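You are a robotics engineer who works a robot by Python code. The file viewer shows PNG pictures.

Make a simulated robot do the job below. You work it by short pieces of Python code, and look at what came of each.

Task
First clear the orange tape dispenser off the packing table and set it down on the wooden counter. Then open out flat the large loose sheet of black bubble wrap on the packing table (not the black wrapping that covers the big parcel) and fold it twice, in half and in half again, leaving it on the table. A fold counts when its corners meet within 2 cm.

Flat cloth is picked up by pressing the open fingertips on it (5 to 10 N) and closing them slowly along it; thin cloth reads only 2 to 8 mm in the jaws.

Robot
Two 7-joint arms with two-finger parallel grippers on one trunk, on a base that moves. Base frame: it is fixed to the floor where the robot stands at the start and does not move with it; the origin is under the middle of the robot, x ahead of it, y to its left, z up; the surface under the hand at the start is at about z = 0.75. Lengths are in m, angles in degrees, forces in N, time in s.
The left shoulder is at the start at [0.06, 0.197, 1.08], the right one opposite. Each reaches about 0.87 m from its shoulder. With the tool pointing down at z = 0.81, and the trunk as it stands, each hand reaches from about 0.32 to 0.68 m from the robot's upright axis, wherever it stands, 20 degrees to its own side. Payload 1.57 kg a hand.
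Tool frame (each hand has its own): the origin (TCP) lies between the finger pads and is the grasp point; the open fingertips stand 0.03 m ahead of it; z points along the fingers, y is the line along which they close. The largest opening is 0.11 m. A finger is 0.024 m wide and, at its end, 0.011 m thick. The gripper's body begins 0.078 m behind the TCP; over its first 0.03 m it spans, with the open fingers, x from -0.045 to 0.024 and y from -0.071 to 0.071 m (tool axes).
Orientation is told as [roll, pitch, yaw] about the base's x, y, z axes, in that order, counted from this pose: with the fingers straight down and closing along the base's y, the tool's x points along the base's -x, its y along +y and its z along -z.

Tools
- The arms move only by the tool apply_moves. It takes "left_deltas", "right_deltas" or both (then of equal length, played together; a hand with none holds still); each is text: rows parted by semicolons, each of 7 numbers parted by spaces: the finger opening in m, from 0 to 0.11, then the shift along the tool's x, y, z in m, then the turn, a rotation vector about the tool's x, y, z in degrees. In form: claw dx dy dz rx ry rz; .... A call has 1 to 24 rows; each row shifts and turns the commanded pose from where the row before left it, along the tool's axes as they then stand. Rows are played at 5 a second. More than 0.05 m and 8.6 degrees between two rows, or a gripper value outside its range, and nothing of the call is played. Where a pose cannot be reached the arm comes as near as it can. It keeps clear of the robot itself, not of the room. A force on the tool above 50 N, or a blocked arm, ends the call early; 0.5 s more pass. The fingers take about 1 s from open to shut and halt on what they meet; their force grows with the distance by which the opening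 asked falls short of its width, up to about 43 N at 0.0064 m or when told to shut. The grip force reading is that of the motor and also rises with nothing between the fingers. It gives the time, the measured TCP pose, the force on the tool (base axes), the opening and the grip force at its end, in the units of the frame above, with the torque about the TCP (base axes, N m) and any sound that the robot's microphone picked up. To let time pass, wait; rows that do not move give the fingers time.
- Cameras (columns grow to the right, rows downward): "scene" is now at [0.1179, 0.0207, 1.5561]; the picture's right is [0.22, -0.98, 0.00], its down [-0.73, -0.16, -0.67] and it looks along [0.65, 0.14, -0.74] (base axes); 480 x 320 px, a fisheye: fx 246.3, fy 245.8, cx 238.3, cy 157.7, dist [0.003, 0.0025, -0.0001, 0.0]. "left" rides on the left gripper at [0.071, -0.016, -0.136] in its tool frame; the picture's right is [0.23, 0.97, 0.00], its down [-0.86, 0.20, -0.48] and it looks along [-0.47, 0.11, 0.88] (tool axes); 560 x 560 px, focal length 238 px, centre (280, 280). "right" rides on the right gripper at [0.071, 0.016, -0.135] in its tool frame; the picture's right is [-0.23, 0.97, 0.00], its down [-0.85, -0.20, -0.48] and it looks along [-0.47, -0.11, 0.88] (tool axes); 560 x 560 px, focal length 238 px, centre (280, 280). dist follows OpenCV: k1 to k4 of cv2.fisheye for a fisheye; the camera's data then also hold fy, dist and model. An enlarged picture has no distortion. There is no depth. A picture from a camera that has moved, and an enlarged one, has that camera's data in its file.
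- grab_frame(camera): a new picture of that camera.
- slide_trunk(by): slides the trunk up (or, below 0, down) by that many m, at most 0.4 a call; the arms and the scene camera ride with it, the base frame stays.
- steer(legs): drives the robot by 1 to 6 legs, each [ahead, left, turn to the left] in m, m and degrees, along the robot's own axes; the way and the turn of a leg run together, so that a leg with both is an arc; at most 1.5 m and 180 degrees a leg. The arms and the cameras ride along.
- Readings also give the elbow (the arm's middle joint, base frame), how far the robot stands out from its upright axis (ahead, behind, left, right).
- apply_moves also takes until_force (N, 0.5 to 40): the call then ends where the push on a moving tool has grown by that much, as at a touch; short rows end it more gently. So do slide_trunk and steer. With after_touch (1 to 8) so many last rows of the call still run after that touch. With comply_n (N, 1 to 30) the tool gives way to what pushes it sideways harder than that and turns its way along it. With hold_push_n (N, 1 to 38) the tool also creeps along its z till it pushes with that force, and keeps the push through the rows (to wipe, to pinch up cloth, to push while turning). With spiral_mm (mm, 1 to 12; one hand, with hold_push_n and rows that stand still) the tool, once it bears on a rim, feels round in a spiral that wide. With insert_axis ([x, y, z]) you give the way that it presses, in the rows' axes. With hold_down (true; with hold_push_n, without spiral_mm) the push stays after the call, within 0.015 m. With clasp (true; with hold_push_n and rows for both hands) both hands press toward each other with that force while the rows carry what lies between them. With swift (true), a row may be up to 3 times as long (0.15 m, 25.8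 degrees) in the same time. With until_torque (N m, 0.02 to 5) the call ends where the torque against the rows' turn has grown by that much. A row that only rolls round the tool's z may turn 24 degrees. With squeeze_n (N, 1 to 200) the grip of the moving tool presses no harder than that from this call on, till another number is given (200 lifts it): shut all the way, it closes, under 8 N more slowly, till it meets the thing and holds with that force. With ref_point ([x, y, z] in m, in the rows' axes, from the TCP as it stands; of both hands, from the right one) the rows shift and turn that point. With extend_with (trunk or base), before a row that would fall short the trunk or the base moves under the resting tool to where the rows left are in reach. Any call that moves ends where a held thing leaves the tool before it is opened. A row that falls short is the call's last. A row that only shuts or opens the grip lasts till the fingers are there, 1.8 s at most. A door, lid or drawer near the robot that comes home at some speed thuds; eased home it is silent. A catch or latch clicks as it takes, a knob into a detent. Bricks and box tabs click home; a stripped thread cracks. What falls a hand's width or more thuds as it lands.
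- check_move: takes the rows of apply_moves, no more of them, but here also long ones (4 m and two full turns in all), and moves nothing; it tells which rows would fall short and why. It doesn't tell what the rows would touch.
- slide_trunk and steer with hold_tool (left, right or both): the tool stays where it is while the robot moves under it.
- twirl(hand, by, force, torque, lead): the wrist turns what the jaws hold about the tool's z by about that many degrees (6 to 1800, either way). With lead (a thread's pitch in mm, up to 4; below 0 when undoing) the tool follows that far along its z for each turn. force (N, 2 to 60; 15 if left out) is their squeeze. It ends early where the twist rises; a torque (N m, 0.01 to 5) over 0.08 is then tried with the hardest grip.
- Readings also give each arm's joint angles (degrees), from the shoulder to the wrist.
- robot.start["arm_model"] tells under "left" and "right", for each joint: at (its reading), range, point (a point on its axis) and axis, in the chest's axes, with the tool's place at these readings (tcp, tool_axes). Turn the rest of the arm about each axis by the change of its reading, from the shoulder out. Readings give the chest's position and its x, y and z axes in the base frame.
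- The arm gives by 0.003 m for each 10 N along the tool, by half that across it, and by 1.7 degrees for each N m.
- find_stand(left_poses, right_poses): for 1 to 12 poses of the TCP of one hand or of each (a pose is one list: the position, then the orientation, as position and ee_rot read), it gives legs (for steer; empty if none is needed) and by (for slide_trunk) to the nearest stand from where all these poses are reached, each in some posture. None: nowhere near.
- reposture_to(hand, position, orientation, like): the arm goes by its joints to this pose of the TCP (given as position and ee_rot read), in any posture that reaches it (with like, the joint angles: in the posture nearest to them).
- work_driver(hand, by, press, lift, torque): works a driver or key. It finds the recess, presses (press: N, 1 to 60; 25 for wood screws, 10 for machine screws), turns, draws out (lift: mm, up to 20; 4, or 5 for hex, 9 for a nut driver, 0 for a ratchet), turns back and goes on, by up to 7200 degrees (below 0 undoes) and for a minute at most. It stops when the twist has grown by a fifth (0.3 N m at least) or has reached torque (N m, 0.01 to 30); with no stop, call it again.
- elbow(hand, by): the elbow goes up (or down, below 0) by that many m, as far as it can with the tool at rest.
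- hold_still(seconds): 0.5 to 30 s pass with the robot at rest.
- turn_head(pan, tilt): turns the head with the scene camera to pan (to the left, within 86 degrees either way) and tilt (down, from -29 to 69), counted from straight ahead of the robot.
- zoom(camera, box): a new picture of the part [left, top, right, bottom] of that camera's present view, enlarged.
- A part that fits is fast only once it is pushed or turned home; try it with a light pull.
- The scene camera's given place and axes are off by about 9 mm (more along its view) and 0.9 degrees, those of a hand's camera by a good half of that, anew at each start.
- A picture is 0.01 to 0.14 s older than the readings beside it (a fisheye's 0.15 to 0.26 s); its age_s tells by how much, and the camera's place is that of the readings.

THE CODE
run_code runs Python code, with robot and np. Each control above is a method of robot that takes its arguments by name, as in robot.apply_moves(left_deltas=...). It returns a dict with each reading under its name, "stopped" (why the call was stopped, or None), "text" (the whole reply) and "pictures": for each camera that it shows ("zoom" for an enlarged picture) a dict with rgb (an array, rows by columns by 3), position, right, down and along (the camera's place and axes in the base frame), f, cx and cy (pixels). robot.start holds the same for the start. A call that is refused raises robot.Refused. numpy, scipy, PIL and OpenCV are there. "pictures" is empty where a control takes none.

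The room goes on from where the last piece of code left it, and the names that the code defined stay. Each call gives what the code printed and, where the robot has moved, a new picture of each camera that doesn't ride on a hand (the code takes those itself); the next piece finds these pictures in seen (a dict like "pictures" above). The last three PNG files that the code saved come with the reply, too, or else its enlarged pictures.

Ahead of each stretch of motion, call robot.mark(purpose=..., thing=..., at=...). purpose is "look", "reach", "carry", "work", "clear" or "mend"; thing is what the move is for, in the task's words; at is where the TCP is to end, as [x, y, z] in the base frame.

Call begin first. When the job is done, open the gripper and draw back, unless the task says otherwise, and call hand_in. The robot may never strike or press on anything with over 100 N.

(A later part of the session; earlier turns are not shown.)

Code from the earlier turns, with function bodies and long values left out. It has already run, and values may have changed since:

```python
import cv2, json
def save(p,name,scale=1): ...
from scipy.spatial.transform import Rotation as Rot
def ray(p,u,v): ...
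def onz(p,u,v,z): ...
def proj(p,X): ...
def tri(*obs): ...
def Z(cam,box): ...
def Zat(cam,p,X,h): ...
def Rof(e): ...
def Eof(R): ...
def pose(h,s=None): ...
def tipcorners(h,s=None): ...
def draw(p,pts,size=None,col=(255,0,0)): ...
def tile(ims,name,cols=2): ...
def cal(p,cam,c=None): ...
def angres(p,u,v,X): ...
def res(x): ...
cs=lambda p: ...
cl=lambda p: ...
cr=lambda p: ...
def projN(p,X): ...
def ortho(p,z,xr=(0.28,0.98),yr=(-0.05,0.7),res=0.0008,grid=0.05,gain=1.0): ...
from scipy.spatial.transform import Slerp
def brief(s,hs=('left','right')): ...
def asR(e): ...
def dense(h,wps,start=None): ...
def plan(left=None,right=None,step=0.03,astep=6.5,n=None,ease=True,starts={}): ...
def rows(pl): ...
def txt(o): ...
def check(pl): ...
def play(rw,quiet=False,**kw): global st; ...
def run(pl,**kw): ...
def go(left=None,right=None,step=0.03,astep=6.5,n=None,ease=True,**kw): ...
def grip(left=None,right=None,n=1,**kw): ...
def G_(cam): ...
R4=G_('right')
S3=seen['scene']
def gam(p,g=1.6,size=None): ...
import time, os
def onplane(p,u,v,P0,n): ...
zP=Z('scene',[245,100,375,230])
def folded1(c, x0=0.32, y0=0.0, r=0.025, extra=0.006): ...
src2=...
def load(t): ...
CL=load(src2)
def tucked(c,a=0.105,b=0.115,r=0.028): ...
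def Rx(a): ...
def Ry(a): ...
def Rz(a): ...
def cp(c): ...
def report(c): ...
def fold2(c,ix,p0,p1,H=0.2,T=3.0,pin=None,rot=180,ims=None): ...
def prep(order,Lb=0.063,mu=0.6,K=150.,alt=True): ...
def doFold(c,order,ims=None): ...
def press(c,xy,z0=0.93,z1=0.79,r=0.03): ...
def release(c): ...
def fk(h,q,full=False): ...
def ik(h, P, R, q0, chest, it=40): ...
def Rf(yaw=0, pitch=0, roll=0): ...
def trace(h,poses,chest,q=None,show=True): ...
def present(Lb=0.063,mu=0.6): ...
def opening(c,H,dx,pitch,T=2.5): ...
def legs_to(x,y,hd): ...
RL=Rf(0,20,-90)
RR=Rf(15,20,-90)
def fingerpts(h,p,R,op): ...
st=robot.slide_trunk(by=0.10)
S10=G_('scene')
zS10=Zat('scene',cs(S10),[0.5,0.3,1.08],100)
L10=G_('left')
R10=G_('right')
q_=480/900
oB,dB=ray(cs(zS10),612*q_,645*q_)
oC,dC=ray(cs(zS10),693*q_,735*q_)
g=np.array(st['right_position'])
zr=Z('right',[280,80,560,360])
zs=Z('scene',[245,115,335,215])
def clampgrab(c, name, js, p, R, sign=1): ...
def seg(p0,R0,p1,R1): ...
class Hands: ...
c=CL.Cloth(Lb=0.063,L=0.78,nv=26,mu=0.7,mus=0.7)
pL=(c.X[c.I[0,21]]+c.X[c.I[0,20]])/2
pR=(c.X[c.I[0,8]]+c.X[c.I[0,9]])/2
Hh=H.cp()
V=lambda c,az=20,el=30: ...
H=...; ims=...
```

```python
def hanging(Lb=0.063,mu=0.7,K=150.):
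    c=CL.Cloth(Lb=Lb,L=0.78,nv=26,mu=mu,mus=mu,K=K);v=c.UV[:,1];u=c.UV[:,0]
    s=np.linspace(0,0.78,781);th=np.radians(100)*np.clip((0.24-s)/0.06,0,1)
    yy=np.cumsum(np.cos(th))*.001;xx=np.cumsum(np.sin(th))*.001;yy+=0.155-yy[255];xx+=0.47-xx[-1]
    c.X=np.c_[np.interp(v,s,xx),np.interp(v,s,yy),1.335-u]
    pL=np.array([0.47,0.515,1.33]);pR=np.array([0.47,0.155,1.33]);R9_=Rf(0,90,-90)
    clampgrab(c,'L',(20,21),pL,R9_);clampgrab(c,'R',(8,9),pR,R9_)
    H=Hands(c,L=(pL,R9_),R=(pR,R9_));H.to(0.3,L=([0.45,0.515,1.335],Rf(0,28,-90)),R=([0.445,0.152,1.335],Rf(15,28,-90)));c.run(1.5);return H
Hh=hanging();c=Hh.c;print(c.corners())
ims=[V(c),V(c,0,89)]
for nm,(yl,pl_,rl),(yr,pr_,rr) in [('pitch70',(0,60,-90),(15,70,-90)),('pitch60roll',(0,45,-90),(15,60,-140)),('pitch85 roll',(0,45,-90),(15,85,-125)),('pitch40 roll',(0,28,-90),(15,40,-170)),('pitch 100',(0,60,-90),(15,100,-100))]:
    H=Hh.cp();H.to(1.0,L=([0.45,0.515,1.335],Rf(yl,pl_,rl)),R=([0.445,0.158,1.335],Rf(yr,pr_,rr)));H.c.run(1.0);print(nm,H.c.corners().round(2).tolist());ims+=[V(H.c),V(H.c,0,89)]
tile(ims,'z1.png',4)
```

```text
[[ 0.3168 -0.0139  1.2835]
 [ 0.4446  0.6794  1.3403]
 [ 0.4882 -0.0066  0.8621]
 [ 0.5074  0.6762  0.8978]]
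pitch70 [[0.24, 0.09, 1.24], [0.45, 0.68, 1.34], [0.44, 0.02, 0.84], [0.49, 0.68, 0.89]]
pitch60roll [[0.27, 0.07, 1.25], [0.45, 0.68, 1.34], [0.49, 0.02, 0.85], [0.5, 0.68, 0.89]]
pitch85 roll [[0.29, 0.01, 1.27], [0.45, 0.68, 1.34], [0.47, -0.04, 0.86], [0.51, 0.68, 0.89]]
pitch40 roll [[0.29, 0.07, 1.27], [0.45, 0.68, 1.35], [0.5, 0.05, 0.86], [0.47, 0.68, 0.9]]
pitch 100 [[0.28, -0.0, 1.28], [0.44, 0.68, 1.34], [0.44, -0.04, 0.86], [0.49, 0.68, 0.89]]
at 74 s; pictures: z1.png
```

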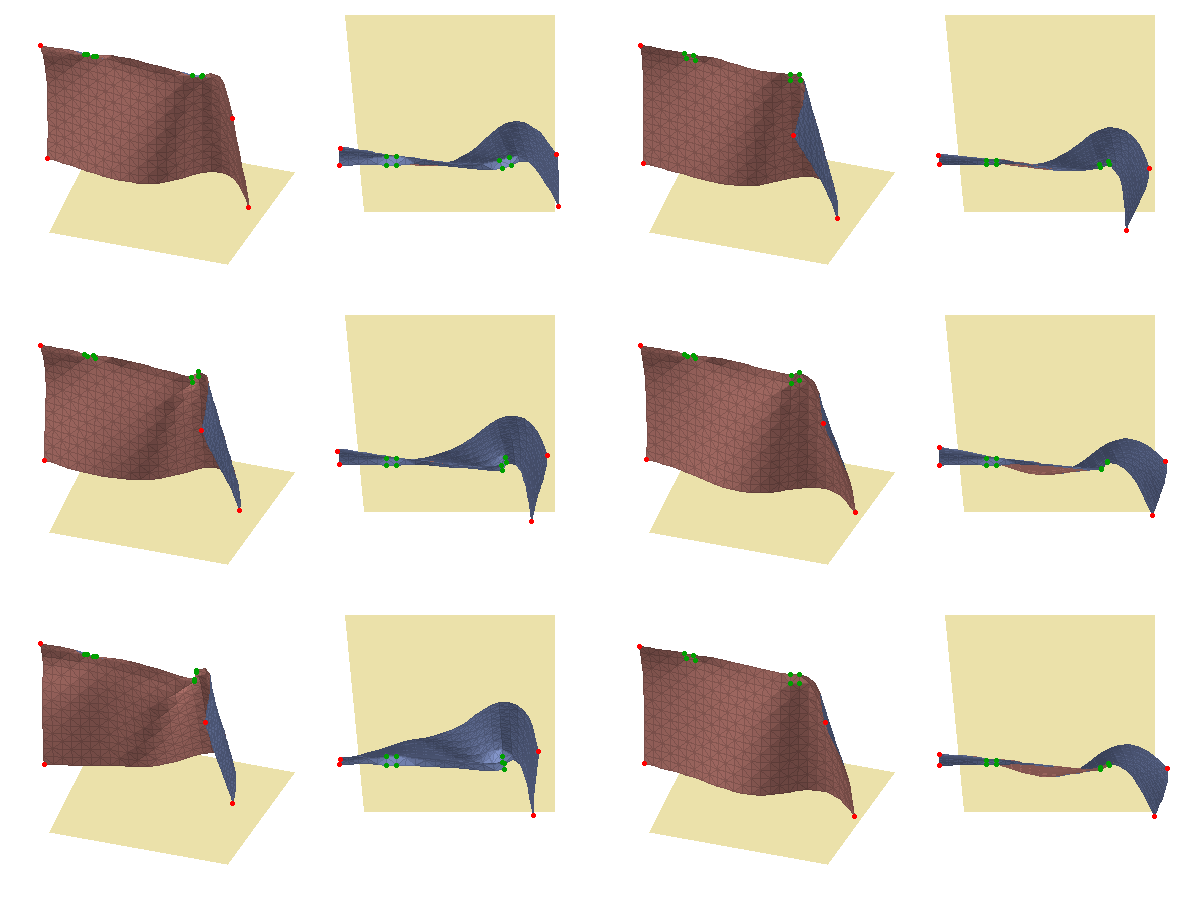

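```python
# parcel height from matched texture in two scene views
def planecmp(pa,pb,xy,zs,w=0.025):
    best=[]
    for z_ in zs:
        a=np.array(ortho(pa,z_,(xy[0]-w,xy[0]+w),(xy[1]-w,xy[1]+w),0.001,0)).astype('f4').mean(2);b=np.array(ortho(pb,z_,(xy[0]-w,xy[0]+w),(xy[1]-w,xy[1]+w),0.001,0)).astype('f4').mean(2)
        a-=cv2.GaussianBlur(a,(0,0),5);b-=cv2.GaussianBlur(b,(0,0),5);best.append((a*b).sum()/np.sqrt((a*a).sum()*(b*b).sum()+1e-9))
    return zs[int(np.argmax(best))].round(3),round(float(max(best)),2)
print('flap corner',tri((cs(zP),222/2,545/2),(cs(S3),306,244)))
zQ=Z('scene',[270,130,390,290]);gam(zQ,1.5,800).save('z2.png');gam(R4,1.8,900).save('z3.png')
src3=src2.replace("        for (c0,r0) in s.sph.values():","""        if s.table:
            tt_=np.clip((-0.005-X[:,1])/0.07,0,1);hp=0.06*tt_*(2-tt_);gy=0.06*(2-2*tt_)/0.07;nn=np.c_[0*gy,gy,1+0*gy]/np.sqrt(1+gy**2)[:,None]
            pen=np.minimum((0.752+hp-X[:,2])*nn[:,2],X[:,0]-0.305);c=np.where((pen>0)&(tt_>0)&(X[:,2]>0.745))[0];tp=np.zeros_like(X)
            if len(c):
                n=nn[c];n[pen[c]==X[c,0]-0.305]=[-1,0,0];vn=dot(V[c],n);fn=np.maximum(s.kc*(pen[c]-2*dt*vn),0);t=getattr(s,'tp',tp)[c]+(V[c]-vn[:,None]*n)*dt
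                t*=np.minimum(1,s.mu*fn/(s.kc*np.sqrt(dot(t,t))+1e-15))[:,None];tp[c]=t;F[c]+=fn[:,None]*n-s.kc*t
            s.tp=tp
        for (c0,r0) in s.sph.values():""")
CL=load(src3)
Hh=hanging(Lb=0.057);print(Hh.c.corners())
V2=lambda c,az=25,el=30:c.view(az,el,250,c=(0.5,0.33,0.9),sc=0.85)
def lay(H,wp,ims):
    for T,l_,r_ in wp:
        H.to(T,L=(l_[:3],Rf(0,l_[3],-90)),R=(r_[:3],Rf(15,r_[3],-90)));ims.append(V2(H.c))
    H.c.grips={};H.c.run(0.8);ims.append(V2(H.c));print(H.c.corners().round(2).tolist())
ims=[];Hh.to(1.0,L=([0.70,0.515,1.335],Rf(0,28,-90)),R=([0.695,0.152,1.335],Rf(15,28,-90)));Hh.c.run(0.6)
t0=time.time()
lay(Hh.cp(),[(1,[.7,.515,1.17,28],[.695,.155,1.17,28]),(1,[.56,.53,1.02,35],[.555,.17,1.02,35]),(1,[.42,.55,.88,30],[.415,.19,.88,30]),(.8,[.30,.56,.78,20],[.295,.2,.78,20])],ims)
lay(Hh.cp(),[(1,[.7,.42,1.25,28],[.695,.06,1.25,28]),(1,[.56,.50,1.08,35],[.555,.14,1.08,35]),(1,[.42,.56,.92,30],[.415,.2,.92,30]),(.8,[.30,.56,.78,20],[.295,.2,.78,20])],ims)
print(time.time()-t0)
tile(ims,'z1.png',5)
```

```text
flap corner (array([ 0.3283, -0.1107,  0.781 ]), [0.0064, 0.0064])
[[0.2988 0.02   1.2647]
 [0.4427 0.6792 1.3391]
 [0.499  0.0137 0.8563]
 [0.5077 0.6752 0.8974]]
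[[0.34, 0.21, 0.75], [0.3, 0.66, 0.65], [0.75, 0.02, 0.77], [0.75, 0.69, 0.7]]
[[0.33, -0.04, 0.79], [0.3, 0.67, 0.64], [0.78, 0.02, 0.75], [0.75, 0.69, 0.72]]
21.716692447662354
at 74 s; pictures: z2.png, z3.png, z1.png
```

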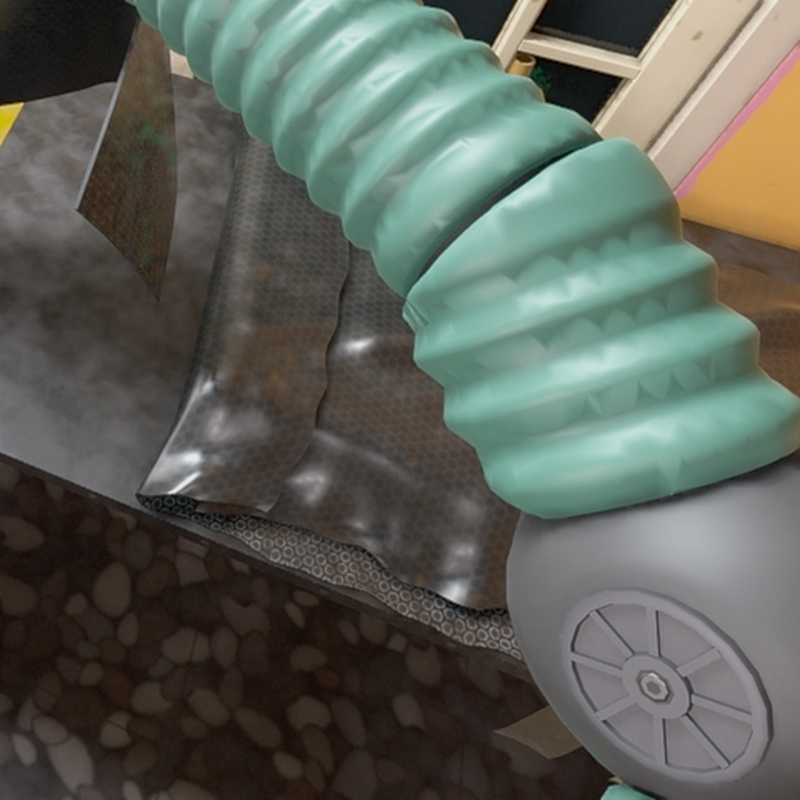

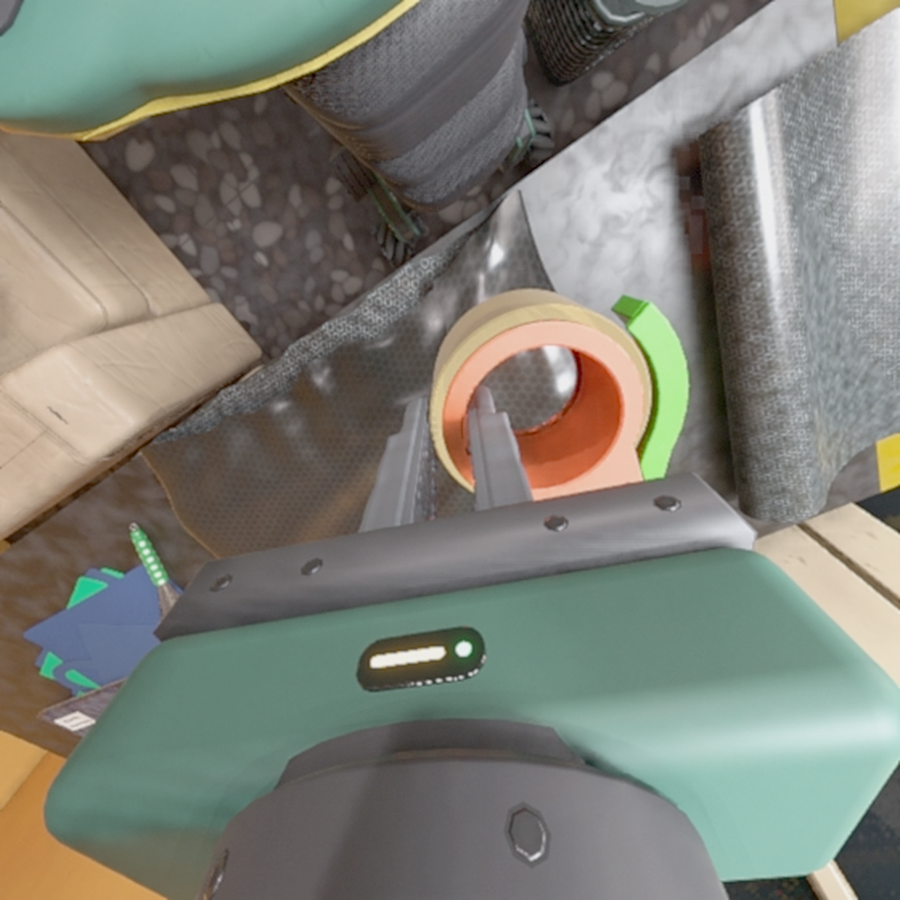

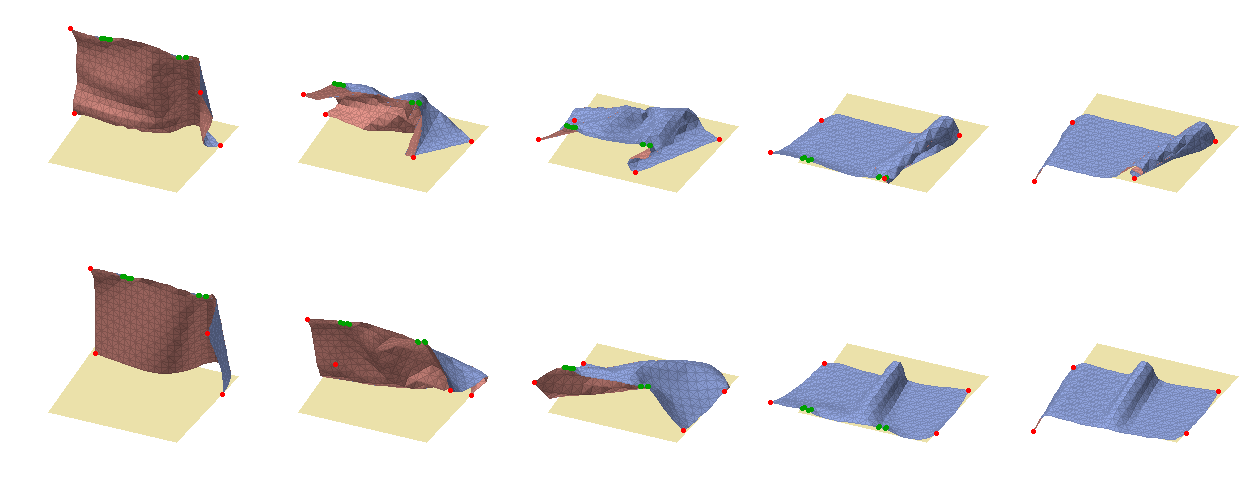

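```python
def prep(order,Lb=0.06,mu=0.6,K=150.,alt=True):
    c=CL.Cloth(Lb=Lb,L=0.78,nv=26,mu=mu,mus=mu,K=K,alt=alt) if order=='B' else CL.Cloth(Lb=Lb,L=0.455,nv=15,W=0.78,nu=26,mu=mu,mus=mu,K=K,alt=alt)
    c.table=False;folded1(c,extra=0.006);c.run(1.0);return c
def doFold(c,order,ims=None,jl=(-3,-4),depth=(0,1,-2,-1),H=None):
    I=c.I;c.grab('R',[I[i,j] for i in (0,1,-2,-1) for j in (0,1)],np.zeros(3),np.eye(3))
    ix=[I[i,j] for i in depth for j in jl];y0=c.UV[ix,1].mean();p0=np.array([0.35,y0,0.754]);p1=np.array([0.35,c.L-y0,0.763]);H=H or 0.42*(2*y0-c.L)
    c.grab('L',ix,p0,np.eye(3))
    def f(t):
        a=np.pi*t;p=p0+(p1-p0)*(1-np.cos(a))/2;p[2]+=H*np.sin(a);return p,Rx(180*t)
    for k_ in range(3):
        c.run(0.8,L=lambda t:f((k_+t)/3))
        if ims is not None: ims.append(c.view(25,25,250,sc=1.1,c=(0.5,0.25,0.8)))
    c.run(0.5)
ims=[];t0=time.time()
for order in 'BA':
  for mu in (0.5,1.0):
    c=prep(order,mu=mu);doFold(c,order,ims);print(order,mu,'held');report(c)
    release(c);report(c);ims+=[c.view(25,25,250,sc=1.1,c=(0.5,0.25,0.8))]
print(time.time()-t0)
tile(ims,'z1.png',4)
```

```text
B 0.5 held
corners [[0.319, -0.0, 0.756], [0.317, 0.0, 0.76], [0.321, -0.0, 0.752], [0.321, -0.0, 0.764]] max3d 0.012 tube ends [[0.53, 0.001, 0.781], [0.491, -0.01, 0.84]] zmax 0.871 v 0.251
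corners [[0.35, -0.004, 0.755], [0.337, -0.006, 0.759], [0.319, -0.003, 0.752], [0.283, 0.02, 0.752]] max3d 0.072 tube ends [[0.55, 0.004, 0.775], [0.501, -0.006, 0.823]] zmax 0.836 v 0.000
B 1.0 held
corners [[0.319, -0.0, 0.756], [0.317, 0.0, 0.76], [0.32, -0.0, 0.752], [0.321, -0.0, 0.764]] max3d 0.012 tube ends [[0.527, 0.001, 0.782], [0.464, -0.021, 0.846]] zmax 0.913 v 0.042
corners [[0.319, -0.001, 0.756], [0.316, 0.0, 0.759], [0.32, -0.0, 0.752], [0.301, 0.003, 0.761]] max3d 0.022 tube ends [[0.528, 0.001, 0.782], [0.464, -0.023, 0.843]] zmax 0.912 v 0.000
A 0.5 held
corners [[0.314, 0.0, 0.756], [0.314, 0.0, 0.76], [0.32, -0.0, 0.752], [0.321, -0.0, 0.764]] max3d 0.012 tube ends [[0.701, 0.012, 0.771], [0.682, -0.001, 0.816]] zmax 0.840 v 0.098
corners [[0.32, -0.006, 0.755], [0.316, -0.006, 0.759], [0.318, 0.001, 0.752], [0.322, 0.003, 0.763]] max3d 0.012 tube ends [[0.701, 0.012, 0.77], [0.68, 0.0, 0.817]] zmax 0.839 v 0.018
A 1.0 held
corners [[0.314, 0.0, 0.756], [0.314, 0.0, 0.76], [0.32, -0.0, 0.752], [0.321, -0.0, 0.764]] max3d 0.012 tube ends [[0.703, 0.002, 0.769], [0.68, -0.006, 0.808]] zmax 0.836 v 0.064
corners [[0.318, -0.004, 0.756], [0.316, -0.001, 0.759], [0.319, -0.0, 0.752], [0.32, 0.013, 0.763]] max3d 0.019 tube ends [[0.702, 0.003, 0.771], [0.678, -0.001, 0.818]] zmax 0.840 v 0.000
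65.33599781990051
at 74 s; pictures: z1.png
```

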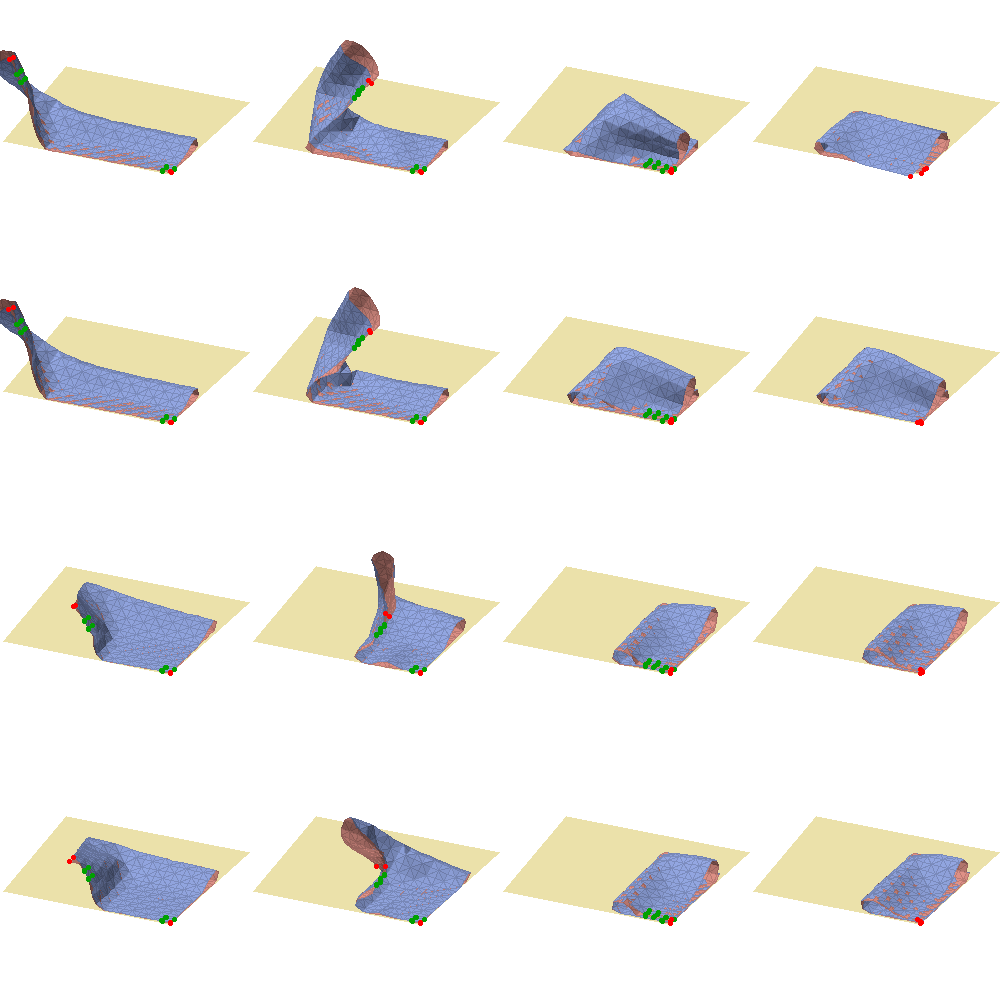

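```python
def lay(H,wp,ims,every=True):
    for k_,(T,l_,r_) in enumerate(wp):
        H.to(T,L=(l_[:3],Rf(0,l_[3],-90+(l_[4] if len(l_)>4 else 0))),R=(r_[:3],Rf(15,r_[3],-90+(r_[4] if len(r_)>4 else 0))))
        if every or k_ in (0,1,2,3): ims.append(V2(H.c))
    H.c.grips={};H.c.run(0.5);ims.append(V2(H.c));print(H.c.corners().round(2).tolist(),H.c.X[:,2].max().round(3))
def pair(x,yr,z,p,dz=0): 
    dy=np.sqrt(0.36**2-dz**2);a=np.degrees(np.arcsin(dz/0.36))*0.5
    return [x,yr+dy,z+dz,p,a],[x-.005,yr,z,p,a]
P1=[(0.8,*pair(.70,.03,1.30,28)),(0.6,*pair(.69,.05,1.24,28)),(1.0,*pair(.66,.20,1.19,28)),(1,*pair(.5,.22,1.0,35)),(1.2,*pair(.29,.2,.78,20))]
P2=[(1.0,*pair(.70,.12,1.22,28,0.2)),(1.0,*pair(.62,.18,1.08,30,0.2)),(1.0,*pair(.48,.21,.95,35,0.12)),(0.8,*pair(.36,.21,.84,25,0.03)),(0.6,*pair(.29,.2,.78,20))]
ims=[];t0=time.time()
for P in (P1,P2):
    for mu in (0.4,0.9):
        H=Hh.cp();H.c.mu=H.c.mus=mu;lay(H,P,ims)
print(time.time()-t0)
tile(ims,'z1.png',6)
```

```text
[[0.28, -0.03, 0.79], [0.28, 0.65, 0.62], [0.74, -0.03, 0.79], [0.72, 0.69, 0.66]] 0.791
[[0.35, -0.01, 0.75], [0.27, 0.64, 0.62], [0.73, -0.03, 0.78], [0.71, 0.69, 0.66]] 0.815
[[0.29, -0.03, 0.79], [0.28, 0.6, 0.6], [0.74, -0.02, 0.77], [0.72, 0.66, 0.65]] 0.789
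[[0.33, -0.02, 0.78], [0.38, 0.63, 0.57], [0.77, 0.11, 0.75], [0.56, 0.81, 0.8]] 0.862
37.08964133262634
at 74 s; pictures: z1.png
```

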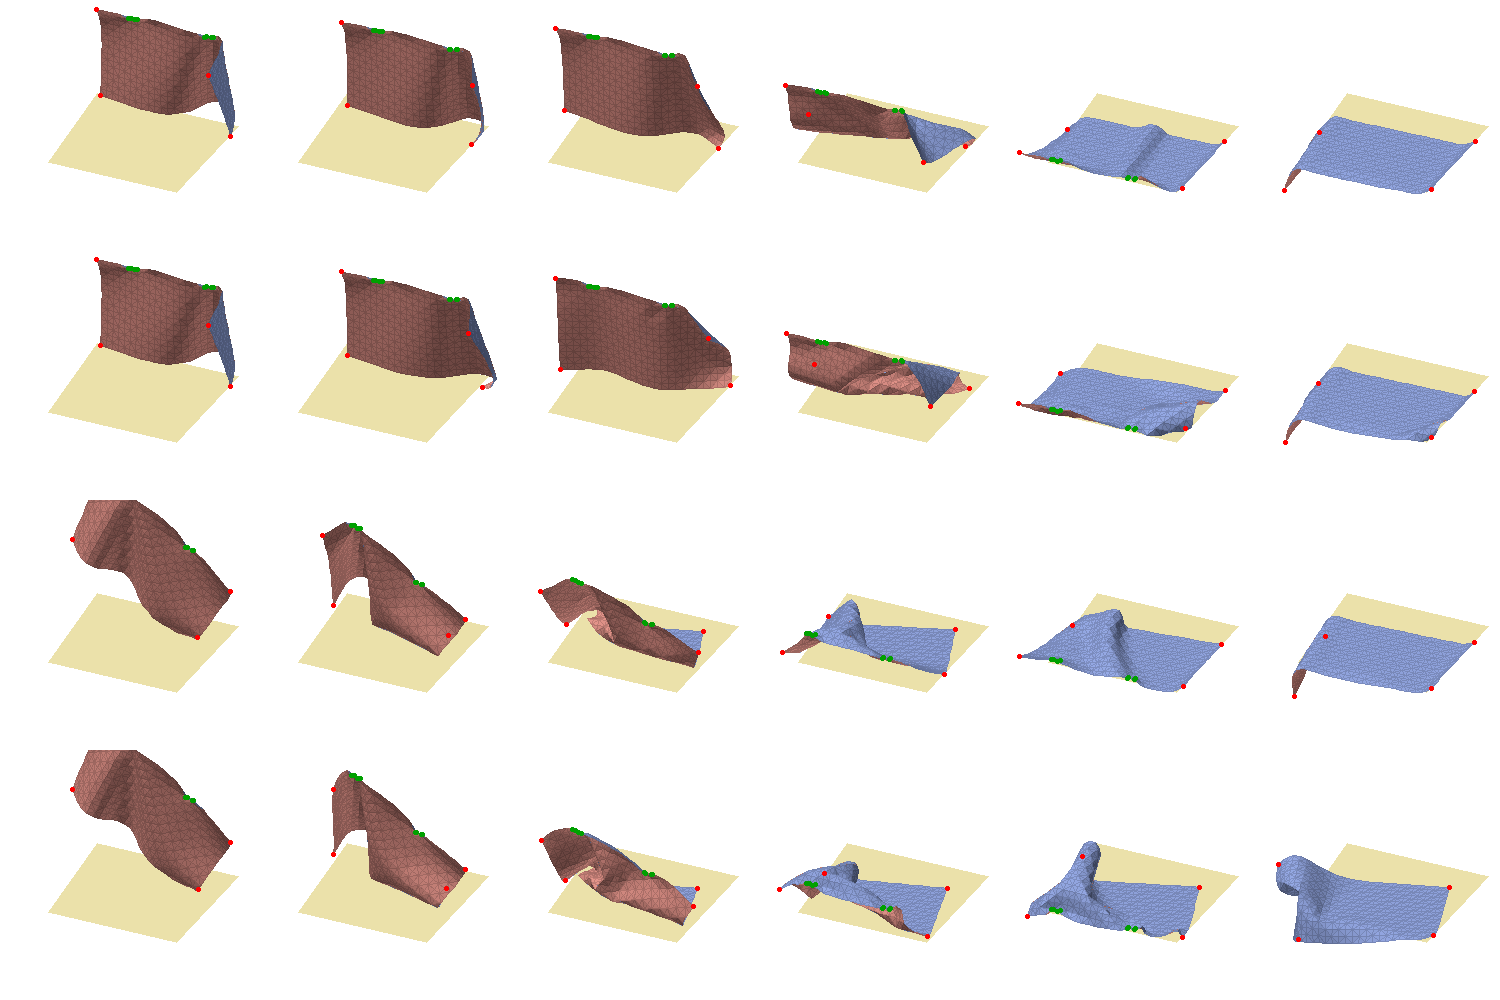

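```python
robot.mark(purpose='work',thing='black bubble wrap sheet',at=[0.68,0.36,1.265])
st=robot.steer(legs=[[0.16,0,0]]);brief(st)
pl=plan(left=[([0.66,0.40,1.33],Rf(0,28,-90)),([0.68,0.36,1.265],Rf(0,28,-90))],right=[([0.655,0.04,1.33],Rf(15,28,-90)),([0.675,0.0,1.265],Rf(15,28,-90))],step=0.02)
c_=check(pl)
if 'every row is in reach' in c_['text']:
    run(pl)
def look(X=(0.5,0.3,0.9),h=100,g=1.5,hands=True):
    global S,zs,Lp,Rp
    S=G_('scene');zs=Zat('scene',cs(S),X,h);gam(zs,g,900).save('z2.png')
    if hands: Lp=G_('left');Rp=G_('right');tile([gam(Lp,1.6,560),gam(Rp,1.6,560)],'z1.png')
look((0.65,0.15,0.95))
```

```text
t 75.2 stopped None
left [0.6099, 0.5171, 1.3371] [-62.5, -0.3, 89.9] F [-0.3, -4.4, -0.9] open 0.004 grip 14.1 J [36.8, 38.0, -2.9, 49.6, 50.7, 48.3, 31.6]
right [0.604, 0.1522, 1.3387] [-62.4, -0.3, 104.9] F [-0.6, 4.5, 0.5] open 0.0042 grip 16.6 J [-15.6, 38.1, 40.4, 56.6, -68.4, 44.0, -36.9]
robot x, y, heading: [-0.0775, -0.01, 0.2]
13 rows: every row is in reach
t 79.0 stopped None
left [0.6822, 0.358, 1.2629] [-61.9, -0.1, 89.8] F [1.5, -0.6, -0.4] open 0.004 grip 14.5 J [19.5, 34.3, 0.3, 69.0, 47.9, 23.4, 34.8]
right [0.6778, 0.0011, 1.2609] [-61.9, -0.3, 104.9] F [0.6, 1.5, -0.7] open 0.0042 grip 16.8 J [5.7, 37.8, 38.3, 71.1, -62.9, 22.3, -44.1]
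left joints allow a turn about the tool's z of: [280.0, -150.0] | right joints allow a turn about the tool's z of: [280.0, -130.0] | robot x, y, heading: [-0.078, -0.01, 0.2]
at 80 s; pictures: scene, z2.png, z1.png
```

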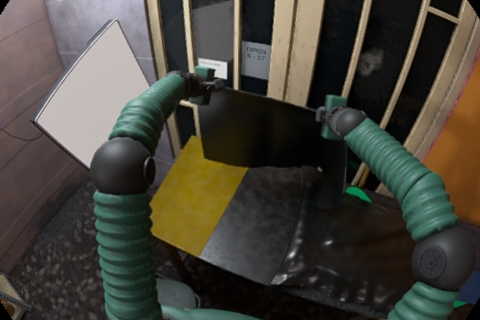

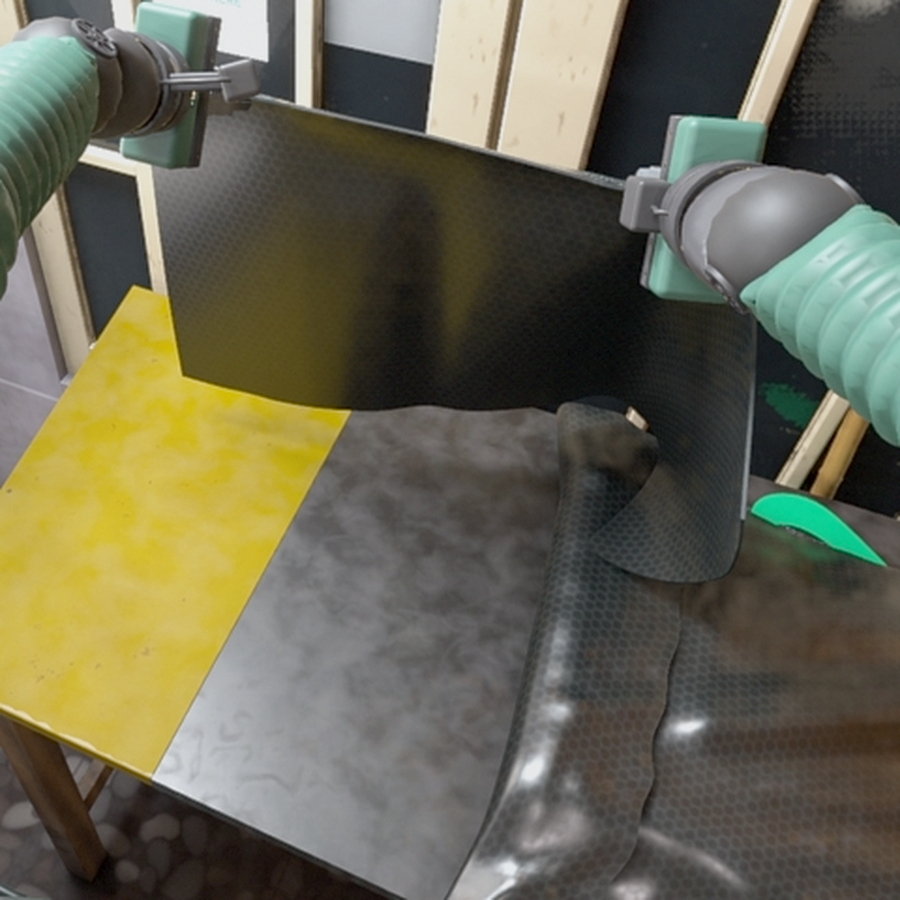

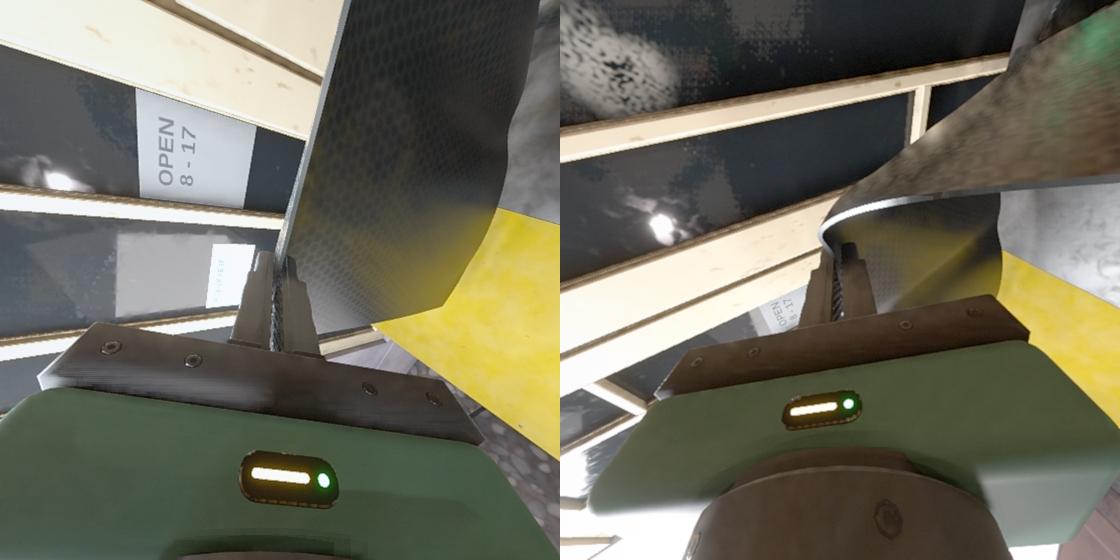

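```python
print([onz(cs(zs),595*q_,548*q_,z_) for z_ in (.8,.83)],[onz(cs(zs),700*q_,582*q_,z_) for z_ in (.8,.83)])
print('D',tri((cs(zs),183*q_,375*q_),(cl(Lp),443,306)))
pl=plan(left=[([0.68,0.45,1.26],Rf(0,28,-90)),([0.665,0.54,1.225],Rf(0,28,-90))],right=[([0.675,0.092,1.26],Rf(15,28,-90)),([0.66,0.182,1.225],Rf(15,28,-90))],step=0.02)
c_=check(pl)
if 'every row is in reach' in c_['text']:
    robot.mark(purpose='work',thing='black bubble wrap sheet',at=[0.665,0.54,1.225])
    run(pl)
look((0.65,0.25,0.95))
```

```text
[array([ 0.6938, -0.0528,  0.8   ]), array([ 0.671, -0.05 ,  0.83 ])] [array([ 0.6933, -0.1637,  0.8   ]), array([ 0.6705, -0.157 ,  0.83  ])]
D (array([0.7353, 0.4681, 0.8253]), [0.0006, 0.0006])
12 rows: every row is in reach
t 83.2 stopped None
left [0.6616, 0.5403, 1.2228] [-62.0, 0.1, 90.2] F [-0.3, -1.8, -0.4] open 0.004 grip 14.2 J [37.8, 53.0, 2.8, 42.7, 50.4, 40.7, 26.4]
right [0.6586, 0.1803, 1.2266] [-61.9, 0.2, 105.1] F [0.0, 1.4, -1.2] open 0.0042 grip 16.4 J [-22.6, 52.4, 30.3, 48.6, -72.9, 35.8, -31.7]
left joints allow a turn about the tool's z of: [220.0, -150.0] | right joints allow a turn about the tool's z of: [150.0, -140.0] | robot x, y, heading: [-0.078, -0.01, 0.2]
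at 83 s; pictures: scene, z2.png, z1.png
```

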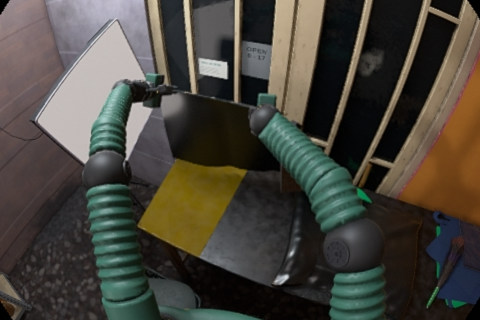

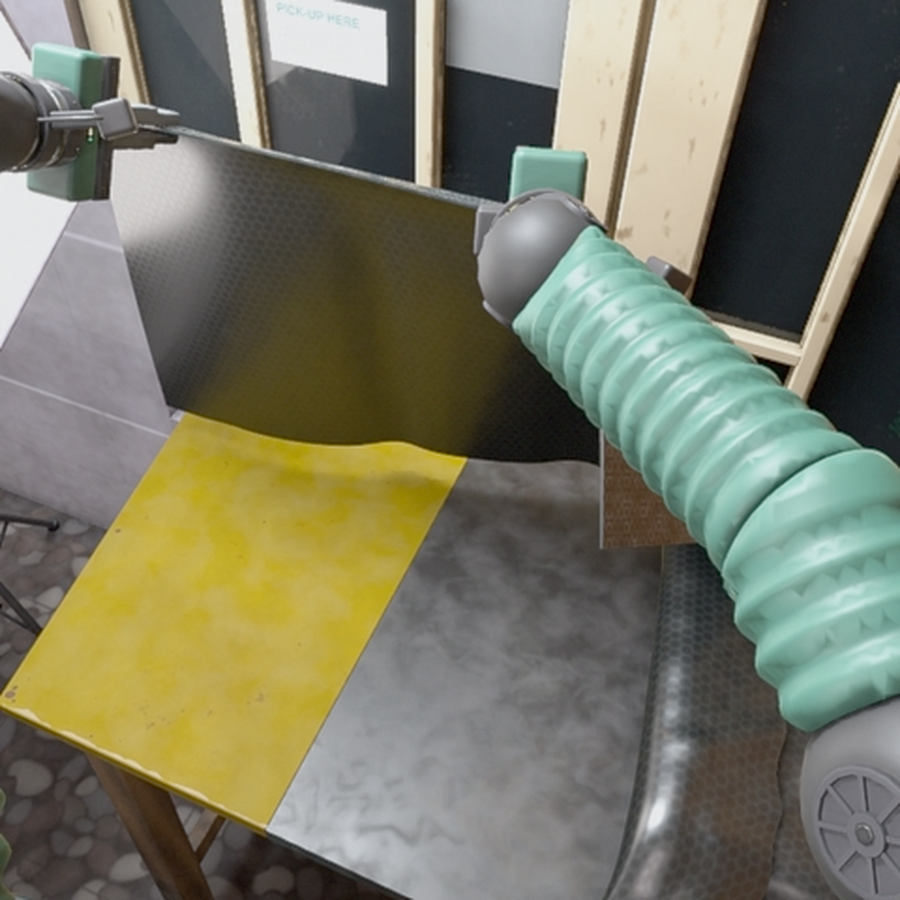

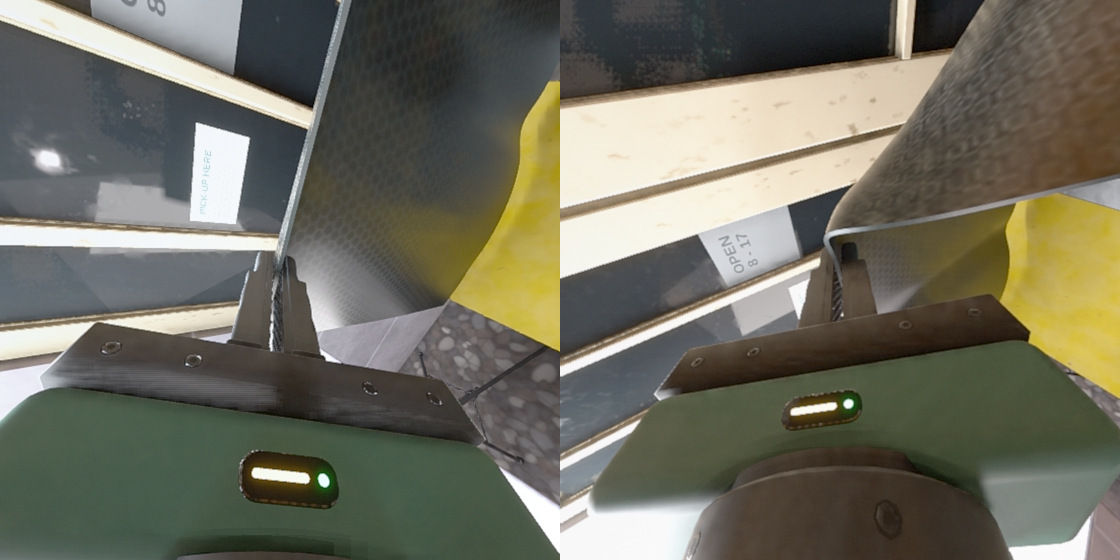

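```python
pl=plan(left=[([0.645,0.535,1.165],Rf(0,28,-90)),([0.49,0.535,1.0],Rf(0,35,-90))],right=[([0.64,0.177,1.165],Rf(15,28,-90)),([0.485,0.177,1.0],Rf(15,35,-90))],step=0.022)
c_=check(pl)
if 'every row is in reach' in c_['text']:
    robot.mark(purpose='work',thing='black bubble wrap sheet',at=[0.49,0.535,1.0])
    run(pl)
look((0.55,0.25,0.85))
```

```text
16 rows: every row is in reach
t 87.5 stopped None
left [0.4906, 0.5357, 1.0023] [-55.1, 0.2, 90.0] F [0.1, -1.0, -0.2] open 0.004 grip 14.5 J [70.5, 51.0, 30.7, 96.5, 83.0, 20.9, -43.6]
right [0.4848, 0.1785, 0.9994] [-54.8, 0.1, 104.9] F [-0.5, 0.7, 0.0] open 0.0042 grip 16.8 J [-27.3, 48.6, 26.0, 99.4, -120.7, 42.6, 39.3]
left joints allow a turn about the tool's z of: [260.0, -210.0] | right joints allow a turn about the tool's z of: [190.0, 0.0] | robot x, y, heading: [-0.078, -0.01, 0.2]
at 88 s; pictures: scene, z2.png, z1.png
```

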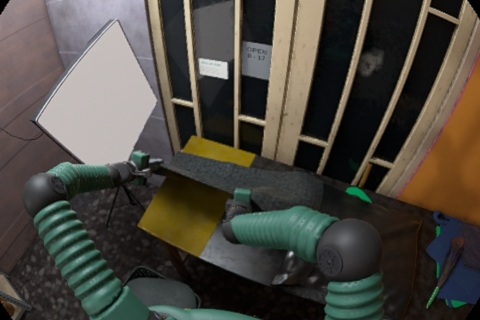

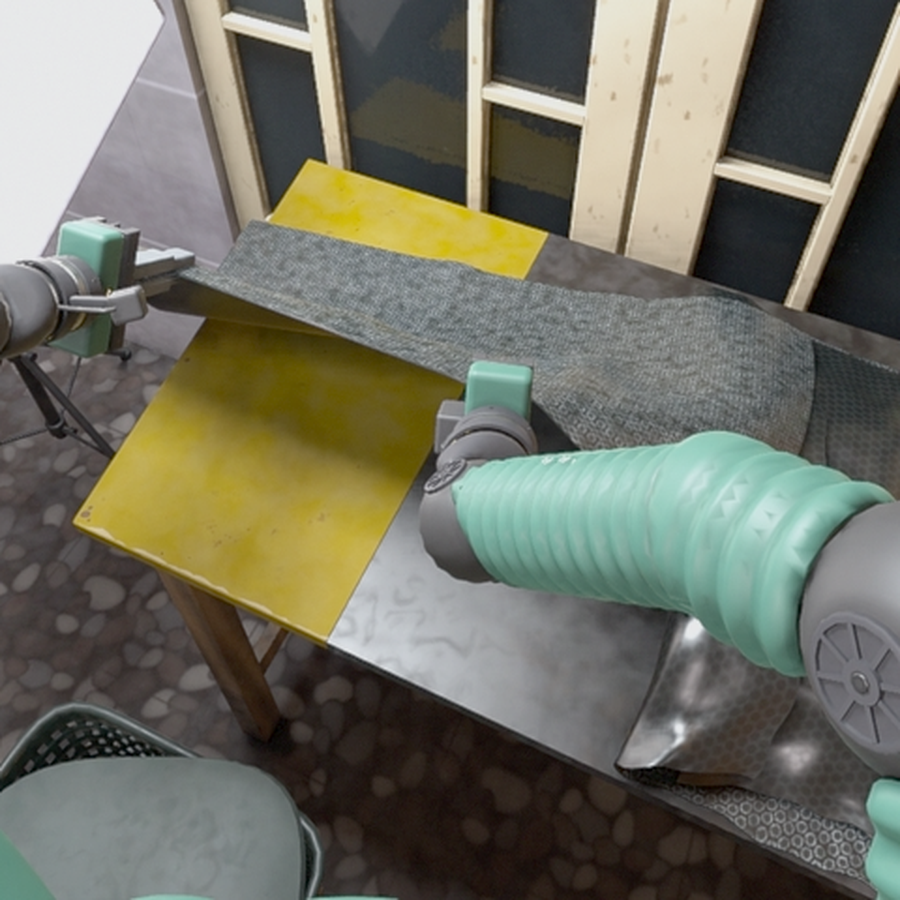

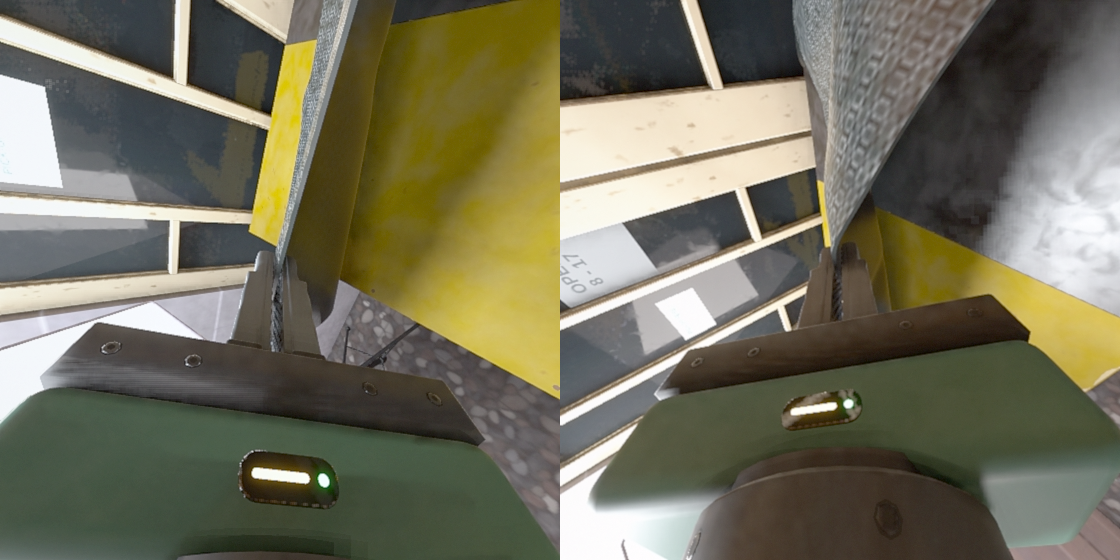

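```python
for u,v in [(250,220),(400,254),(530,280),(650,298)]: print(onz(cs(zs),u*q_,v*q_,0.754))
for pt in (35,45):
    pl=plan(left=[([0.37,0.53,0.87],Rf(0,35,-90)),([0.29,0.525,0.79],Rf(0,pt,-90))],right=[([0.365,0.172,0.87],Rf(15,35,-90)),([0.285,0.167,0.79],Rf(15,pt,-90))],step=0.022)
    c_=check(pl)
```

```text
[0.7831 0.6694 0.754 ]
[0.8045 0.446  0.754 ]
[0.8277 0.2658 0.754 ]
[0.8583 0.1096 0.754 ]
16 rows: every row is in reach
16 rows: every row is in reach
at 88 s; pictures: scene
```

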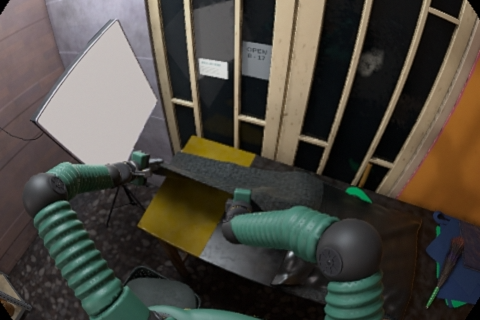

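```python
pl=plan(left=[([0.37,0.53,0.87],Rf(0,35,-90)),([0.287,0.525,0.78],Rf(0,32,-90))],right=[([0.362,0.172,0.87],Rf(15,35,-90)),([0.277,0.167,0.78],Rf(15,32,-90))],step=0.022)
c_=check(pl)
if 'every row is in reach' in c_['text']:
    robot.mark(purpose='work',thing='black bubble wrap sheet',at=[0.287,0.525,0.78])
    run(pl)
look((0.5,0.25,0.78))
```

```text
17 rows: right hand would fall short: row 16, 17 (row 16: the arm would meet the robot's body; short by 0.008 m and 0.0 degrees; no clear posture reaches the last pose from here; it does with the base -0.1 m ahead and 0.0 to the left and the trunk moved by -0.3; it does with the tool turned by [5.0, 23.0, 18.0] degrees about the base axes; with extend_with the robot looks for a place from which the rows are in reach)
at 88 s; pictures: scene, z2.png, z1.png
```

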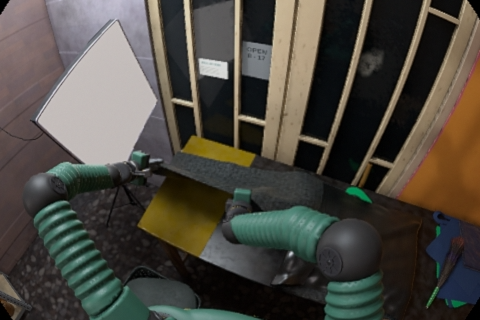

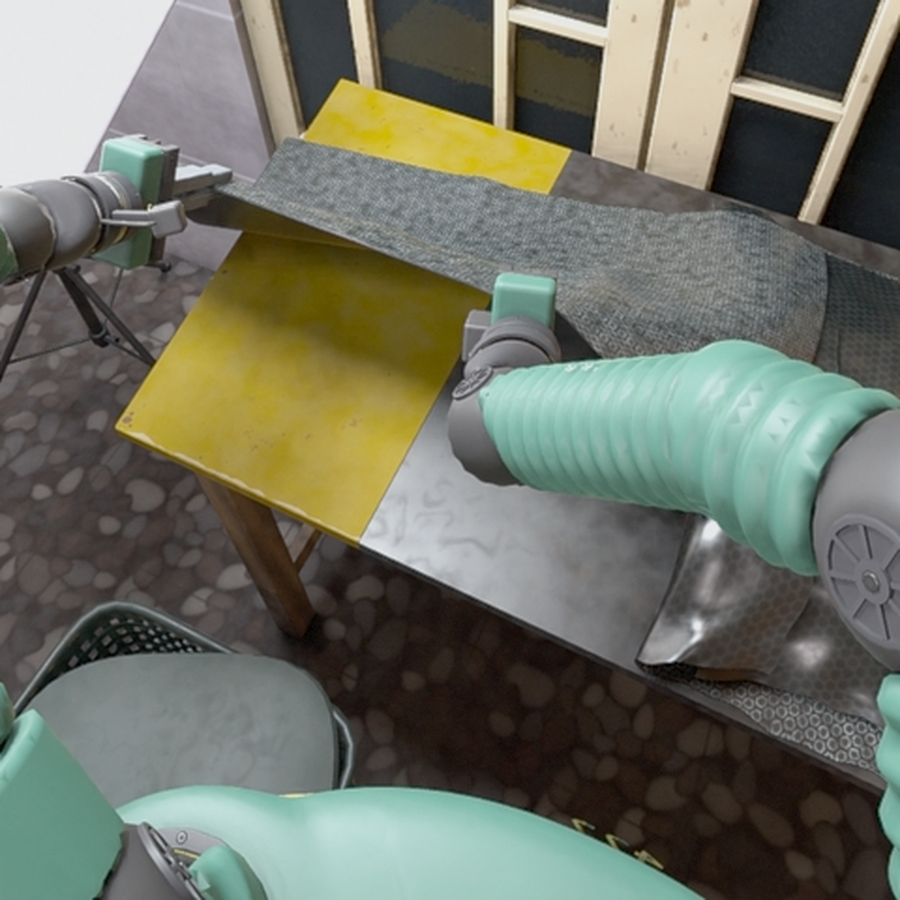

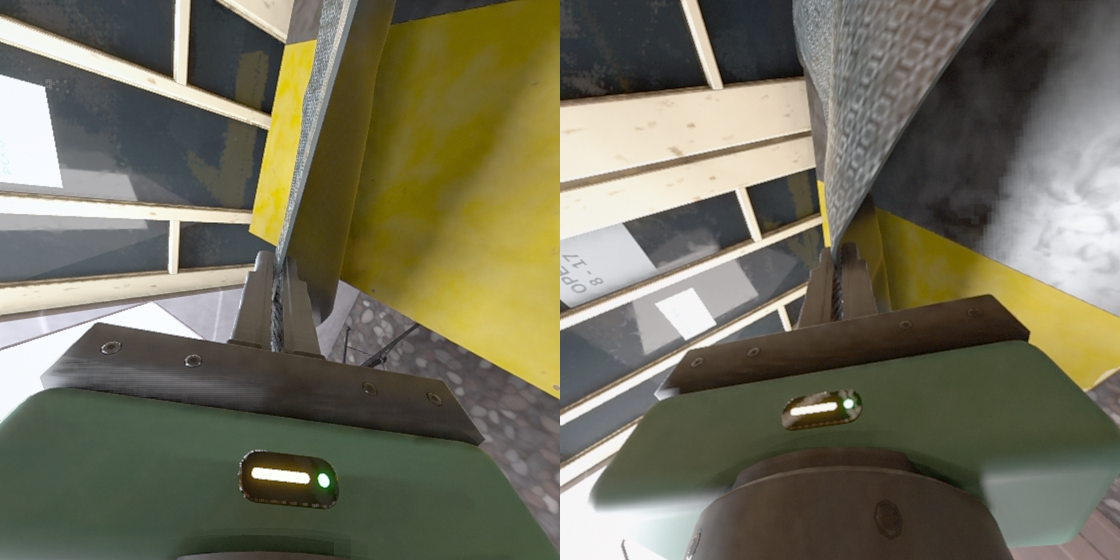

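```python
robot.mark(purpose='work',thing='black bubble wrap sheet',at=[0.287,0.525,0.78])
st=robot.steer(legs=[[-0.13,0,0]]);brief(st)
pl=plan(left=[([0.315,0.53,0.87],Rf(0,32,-90)),([0.287,0.525,0.775],Rf(0,22,-90))],right=[([0.307,0.172,0.87],Rf(15,32,-90)),([0.277,0.167,0.775],Rf(15,22,-90))],step=0.022)
c_=check(pl)
if 'every row is in reach' in c_['text']:
    run(pl)
look((0.5,0.25,0.78))
```

```text
t 90.0 stopped None
left [0.3595, 0.5349, 1.0031] [-54.9, 0.0, 89.8] F [-0.3, -1.0, -0.5] open 0.004 grip 14.0 J [70.2, 50.6, 30.4, 96.5, 82.4, 20.8, -42.9]
right [0.3556, 0.1773, 1.0008] [-55.1, 0.1, 104.9] F [0.2, -0.1, -0.9] open 0.0042 grip 16.3 J [-22.3, 50.7, 33.0, 99.3, -122.2, 46.3, 36.1]
robot x, y, heading: [-0.2096, -0.0128, 0.1]
14 rows: every row is in reach
t 93.9 stopped None
left [0.2883, 0.5241, 0.7736] [-68.0, 0.1, 90.0] F [0.0, 1.0, 0.0] open 0.004 grip 14.3 J [79.3, 90.9, 25.5, 85.1, 99.7, 42.4, -90.9]
right [0.277, 0.1674, 0.7738] [-68.0, -0.2, 104.9] F [-0.5, 1.0, 0.7] open 0.0042 grip 16.6 J [-26.1, 94.8, 33.8, 89.5, -161.4, 81.1, 57.7]
left joints allow a turn about the tool's z of: [120.0, -260.0] | right joints allow a turn about the tool's z of: [120.0, 0.0] | robot x, y, heading: [-0.2095, -0.0128, 0.1]
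at 94 s; pictures: scene, z2.png, z1.png
```

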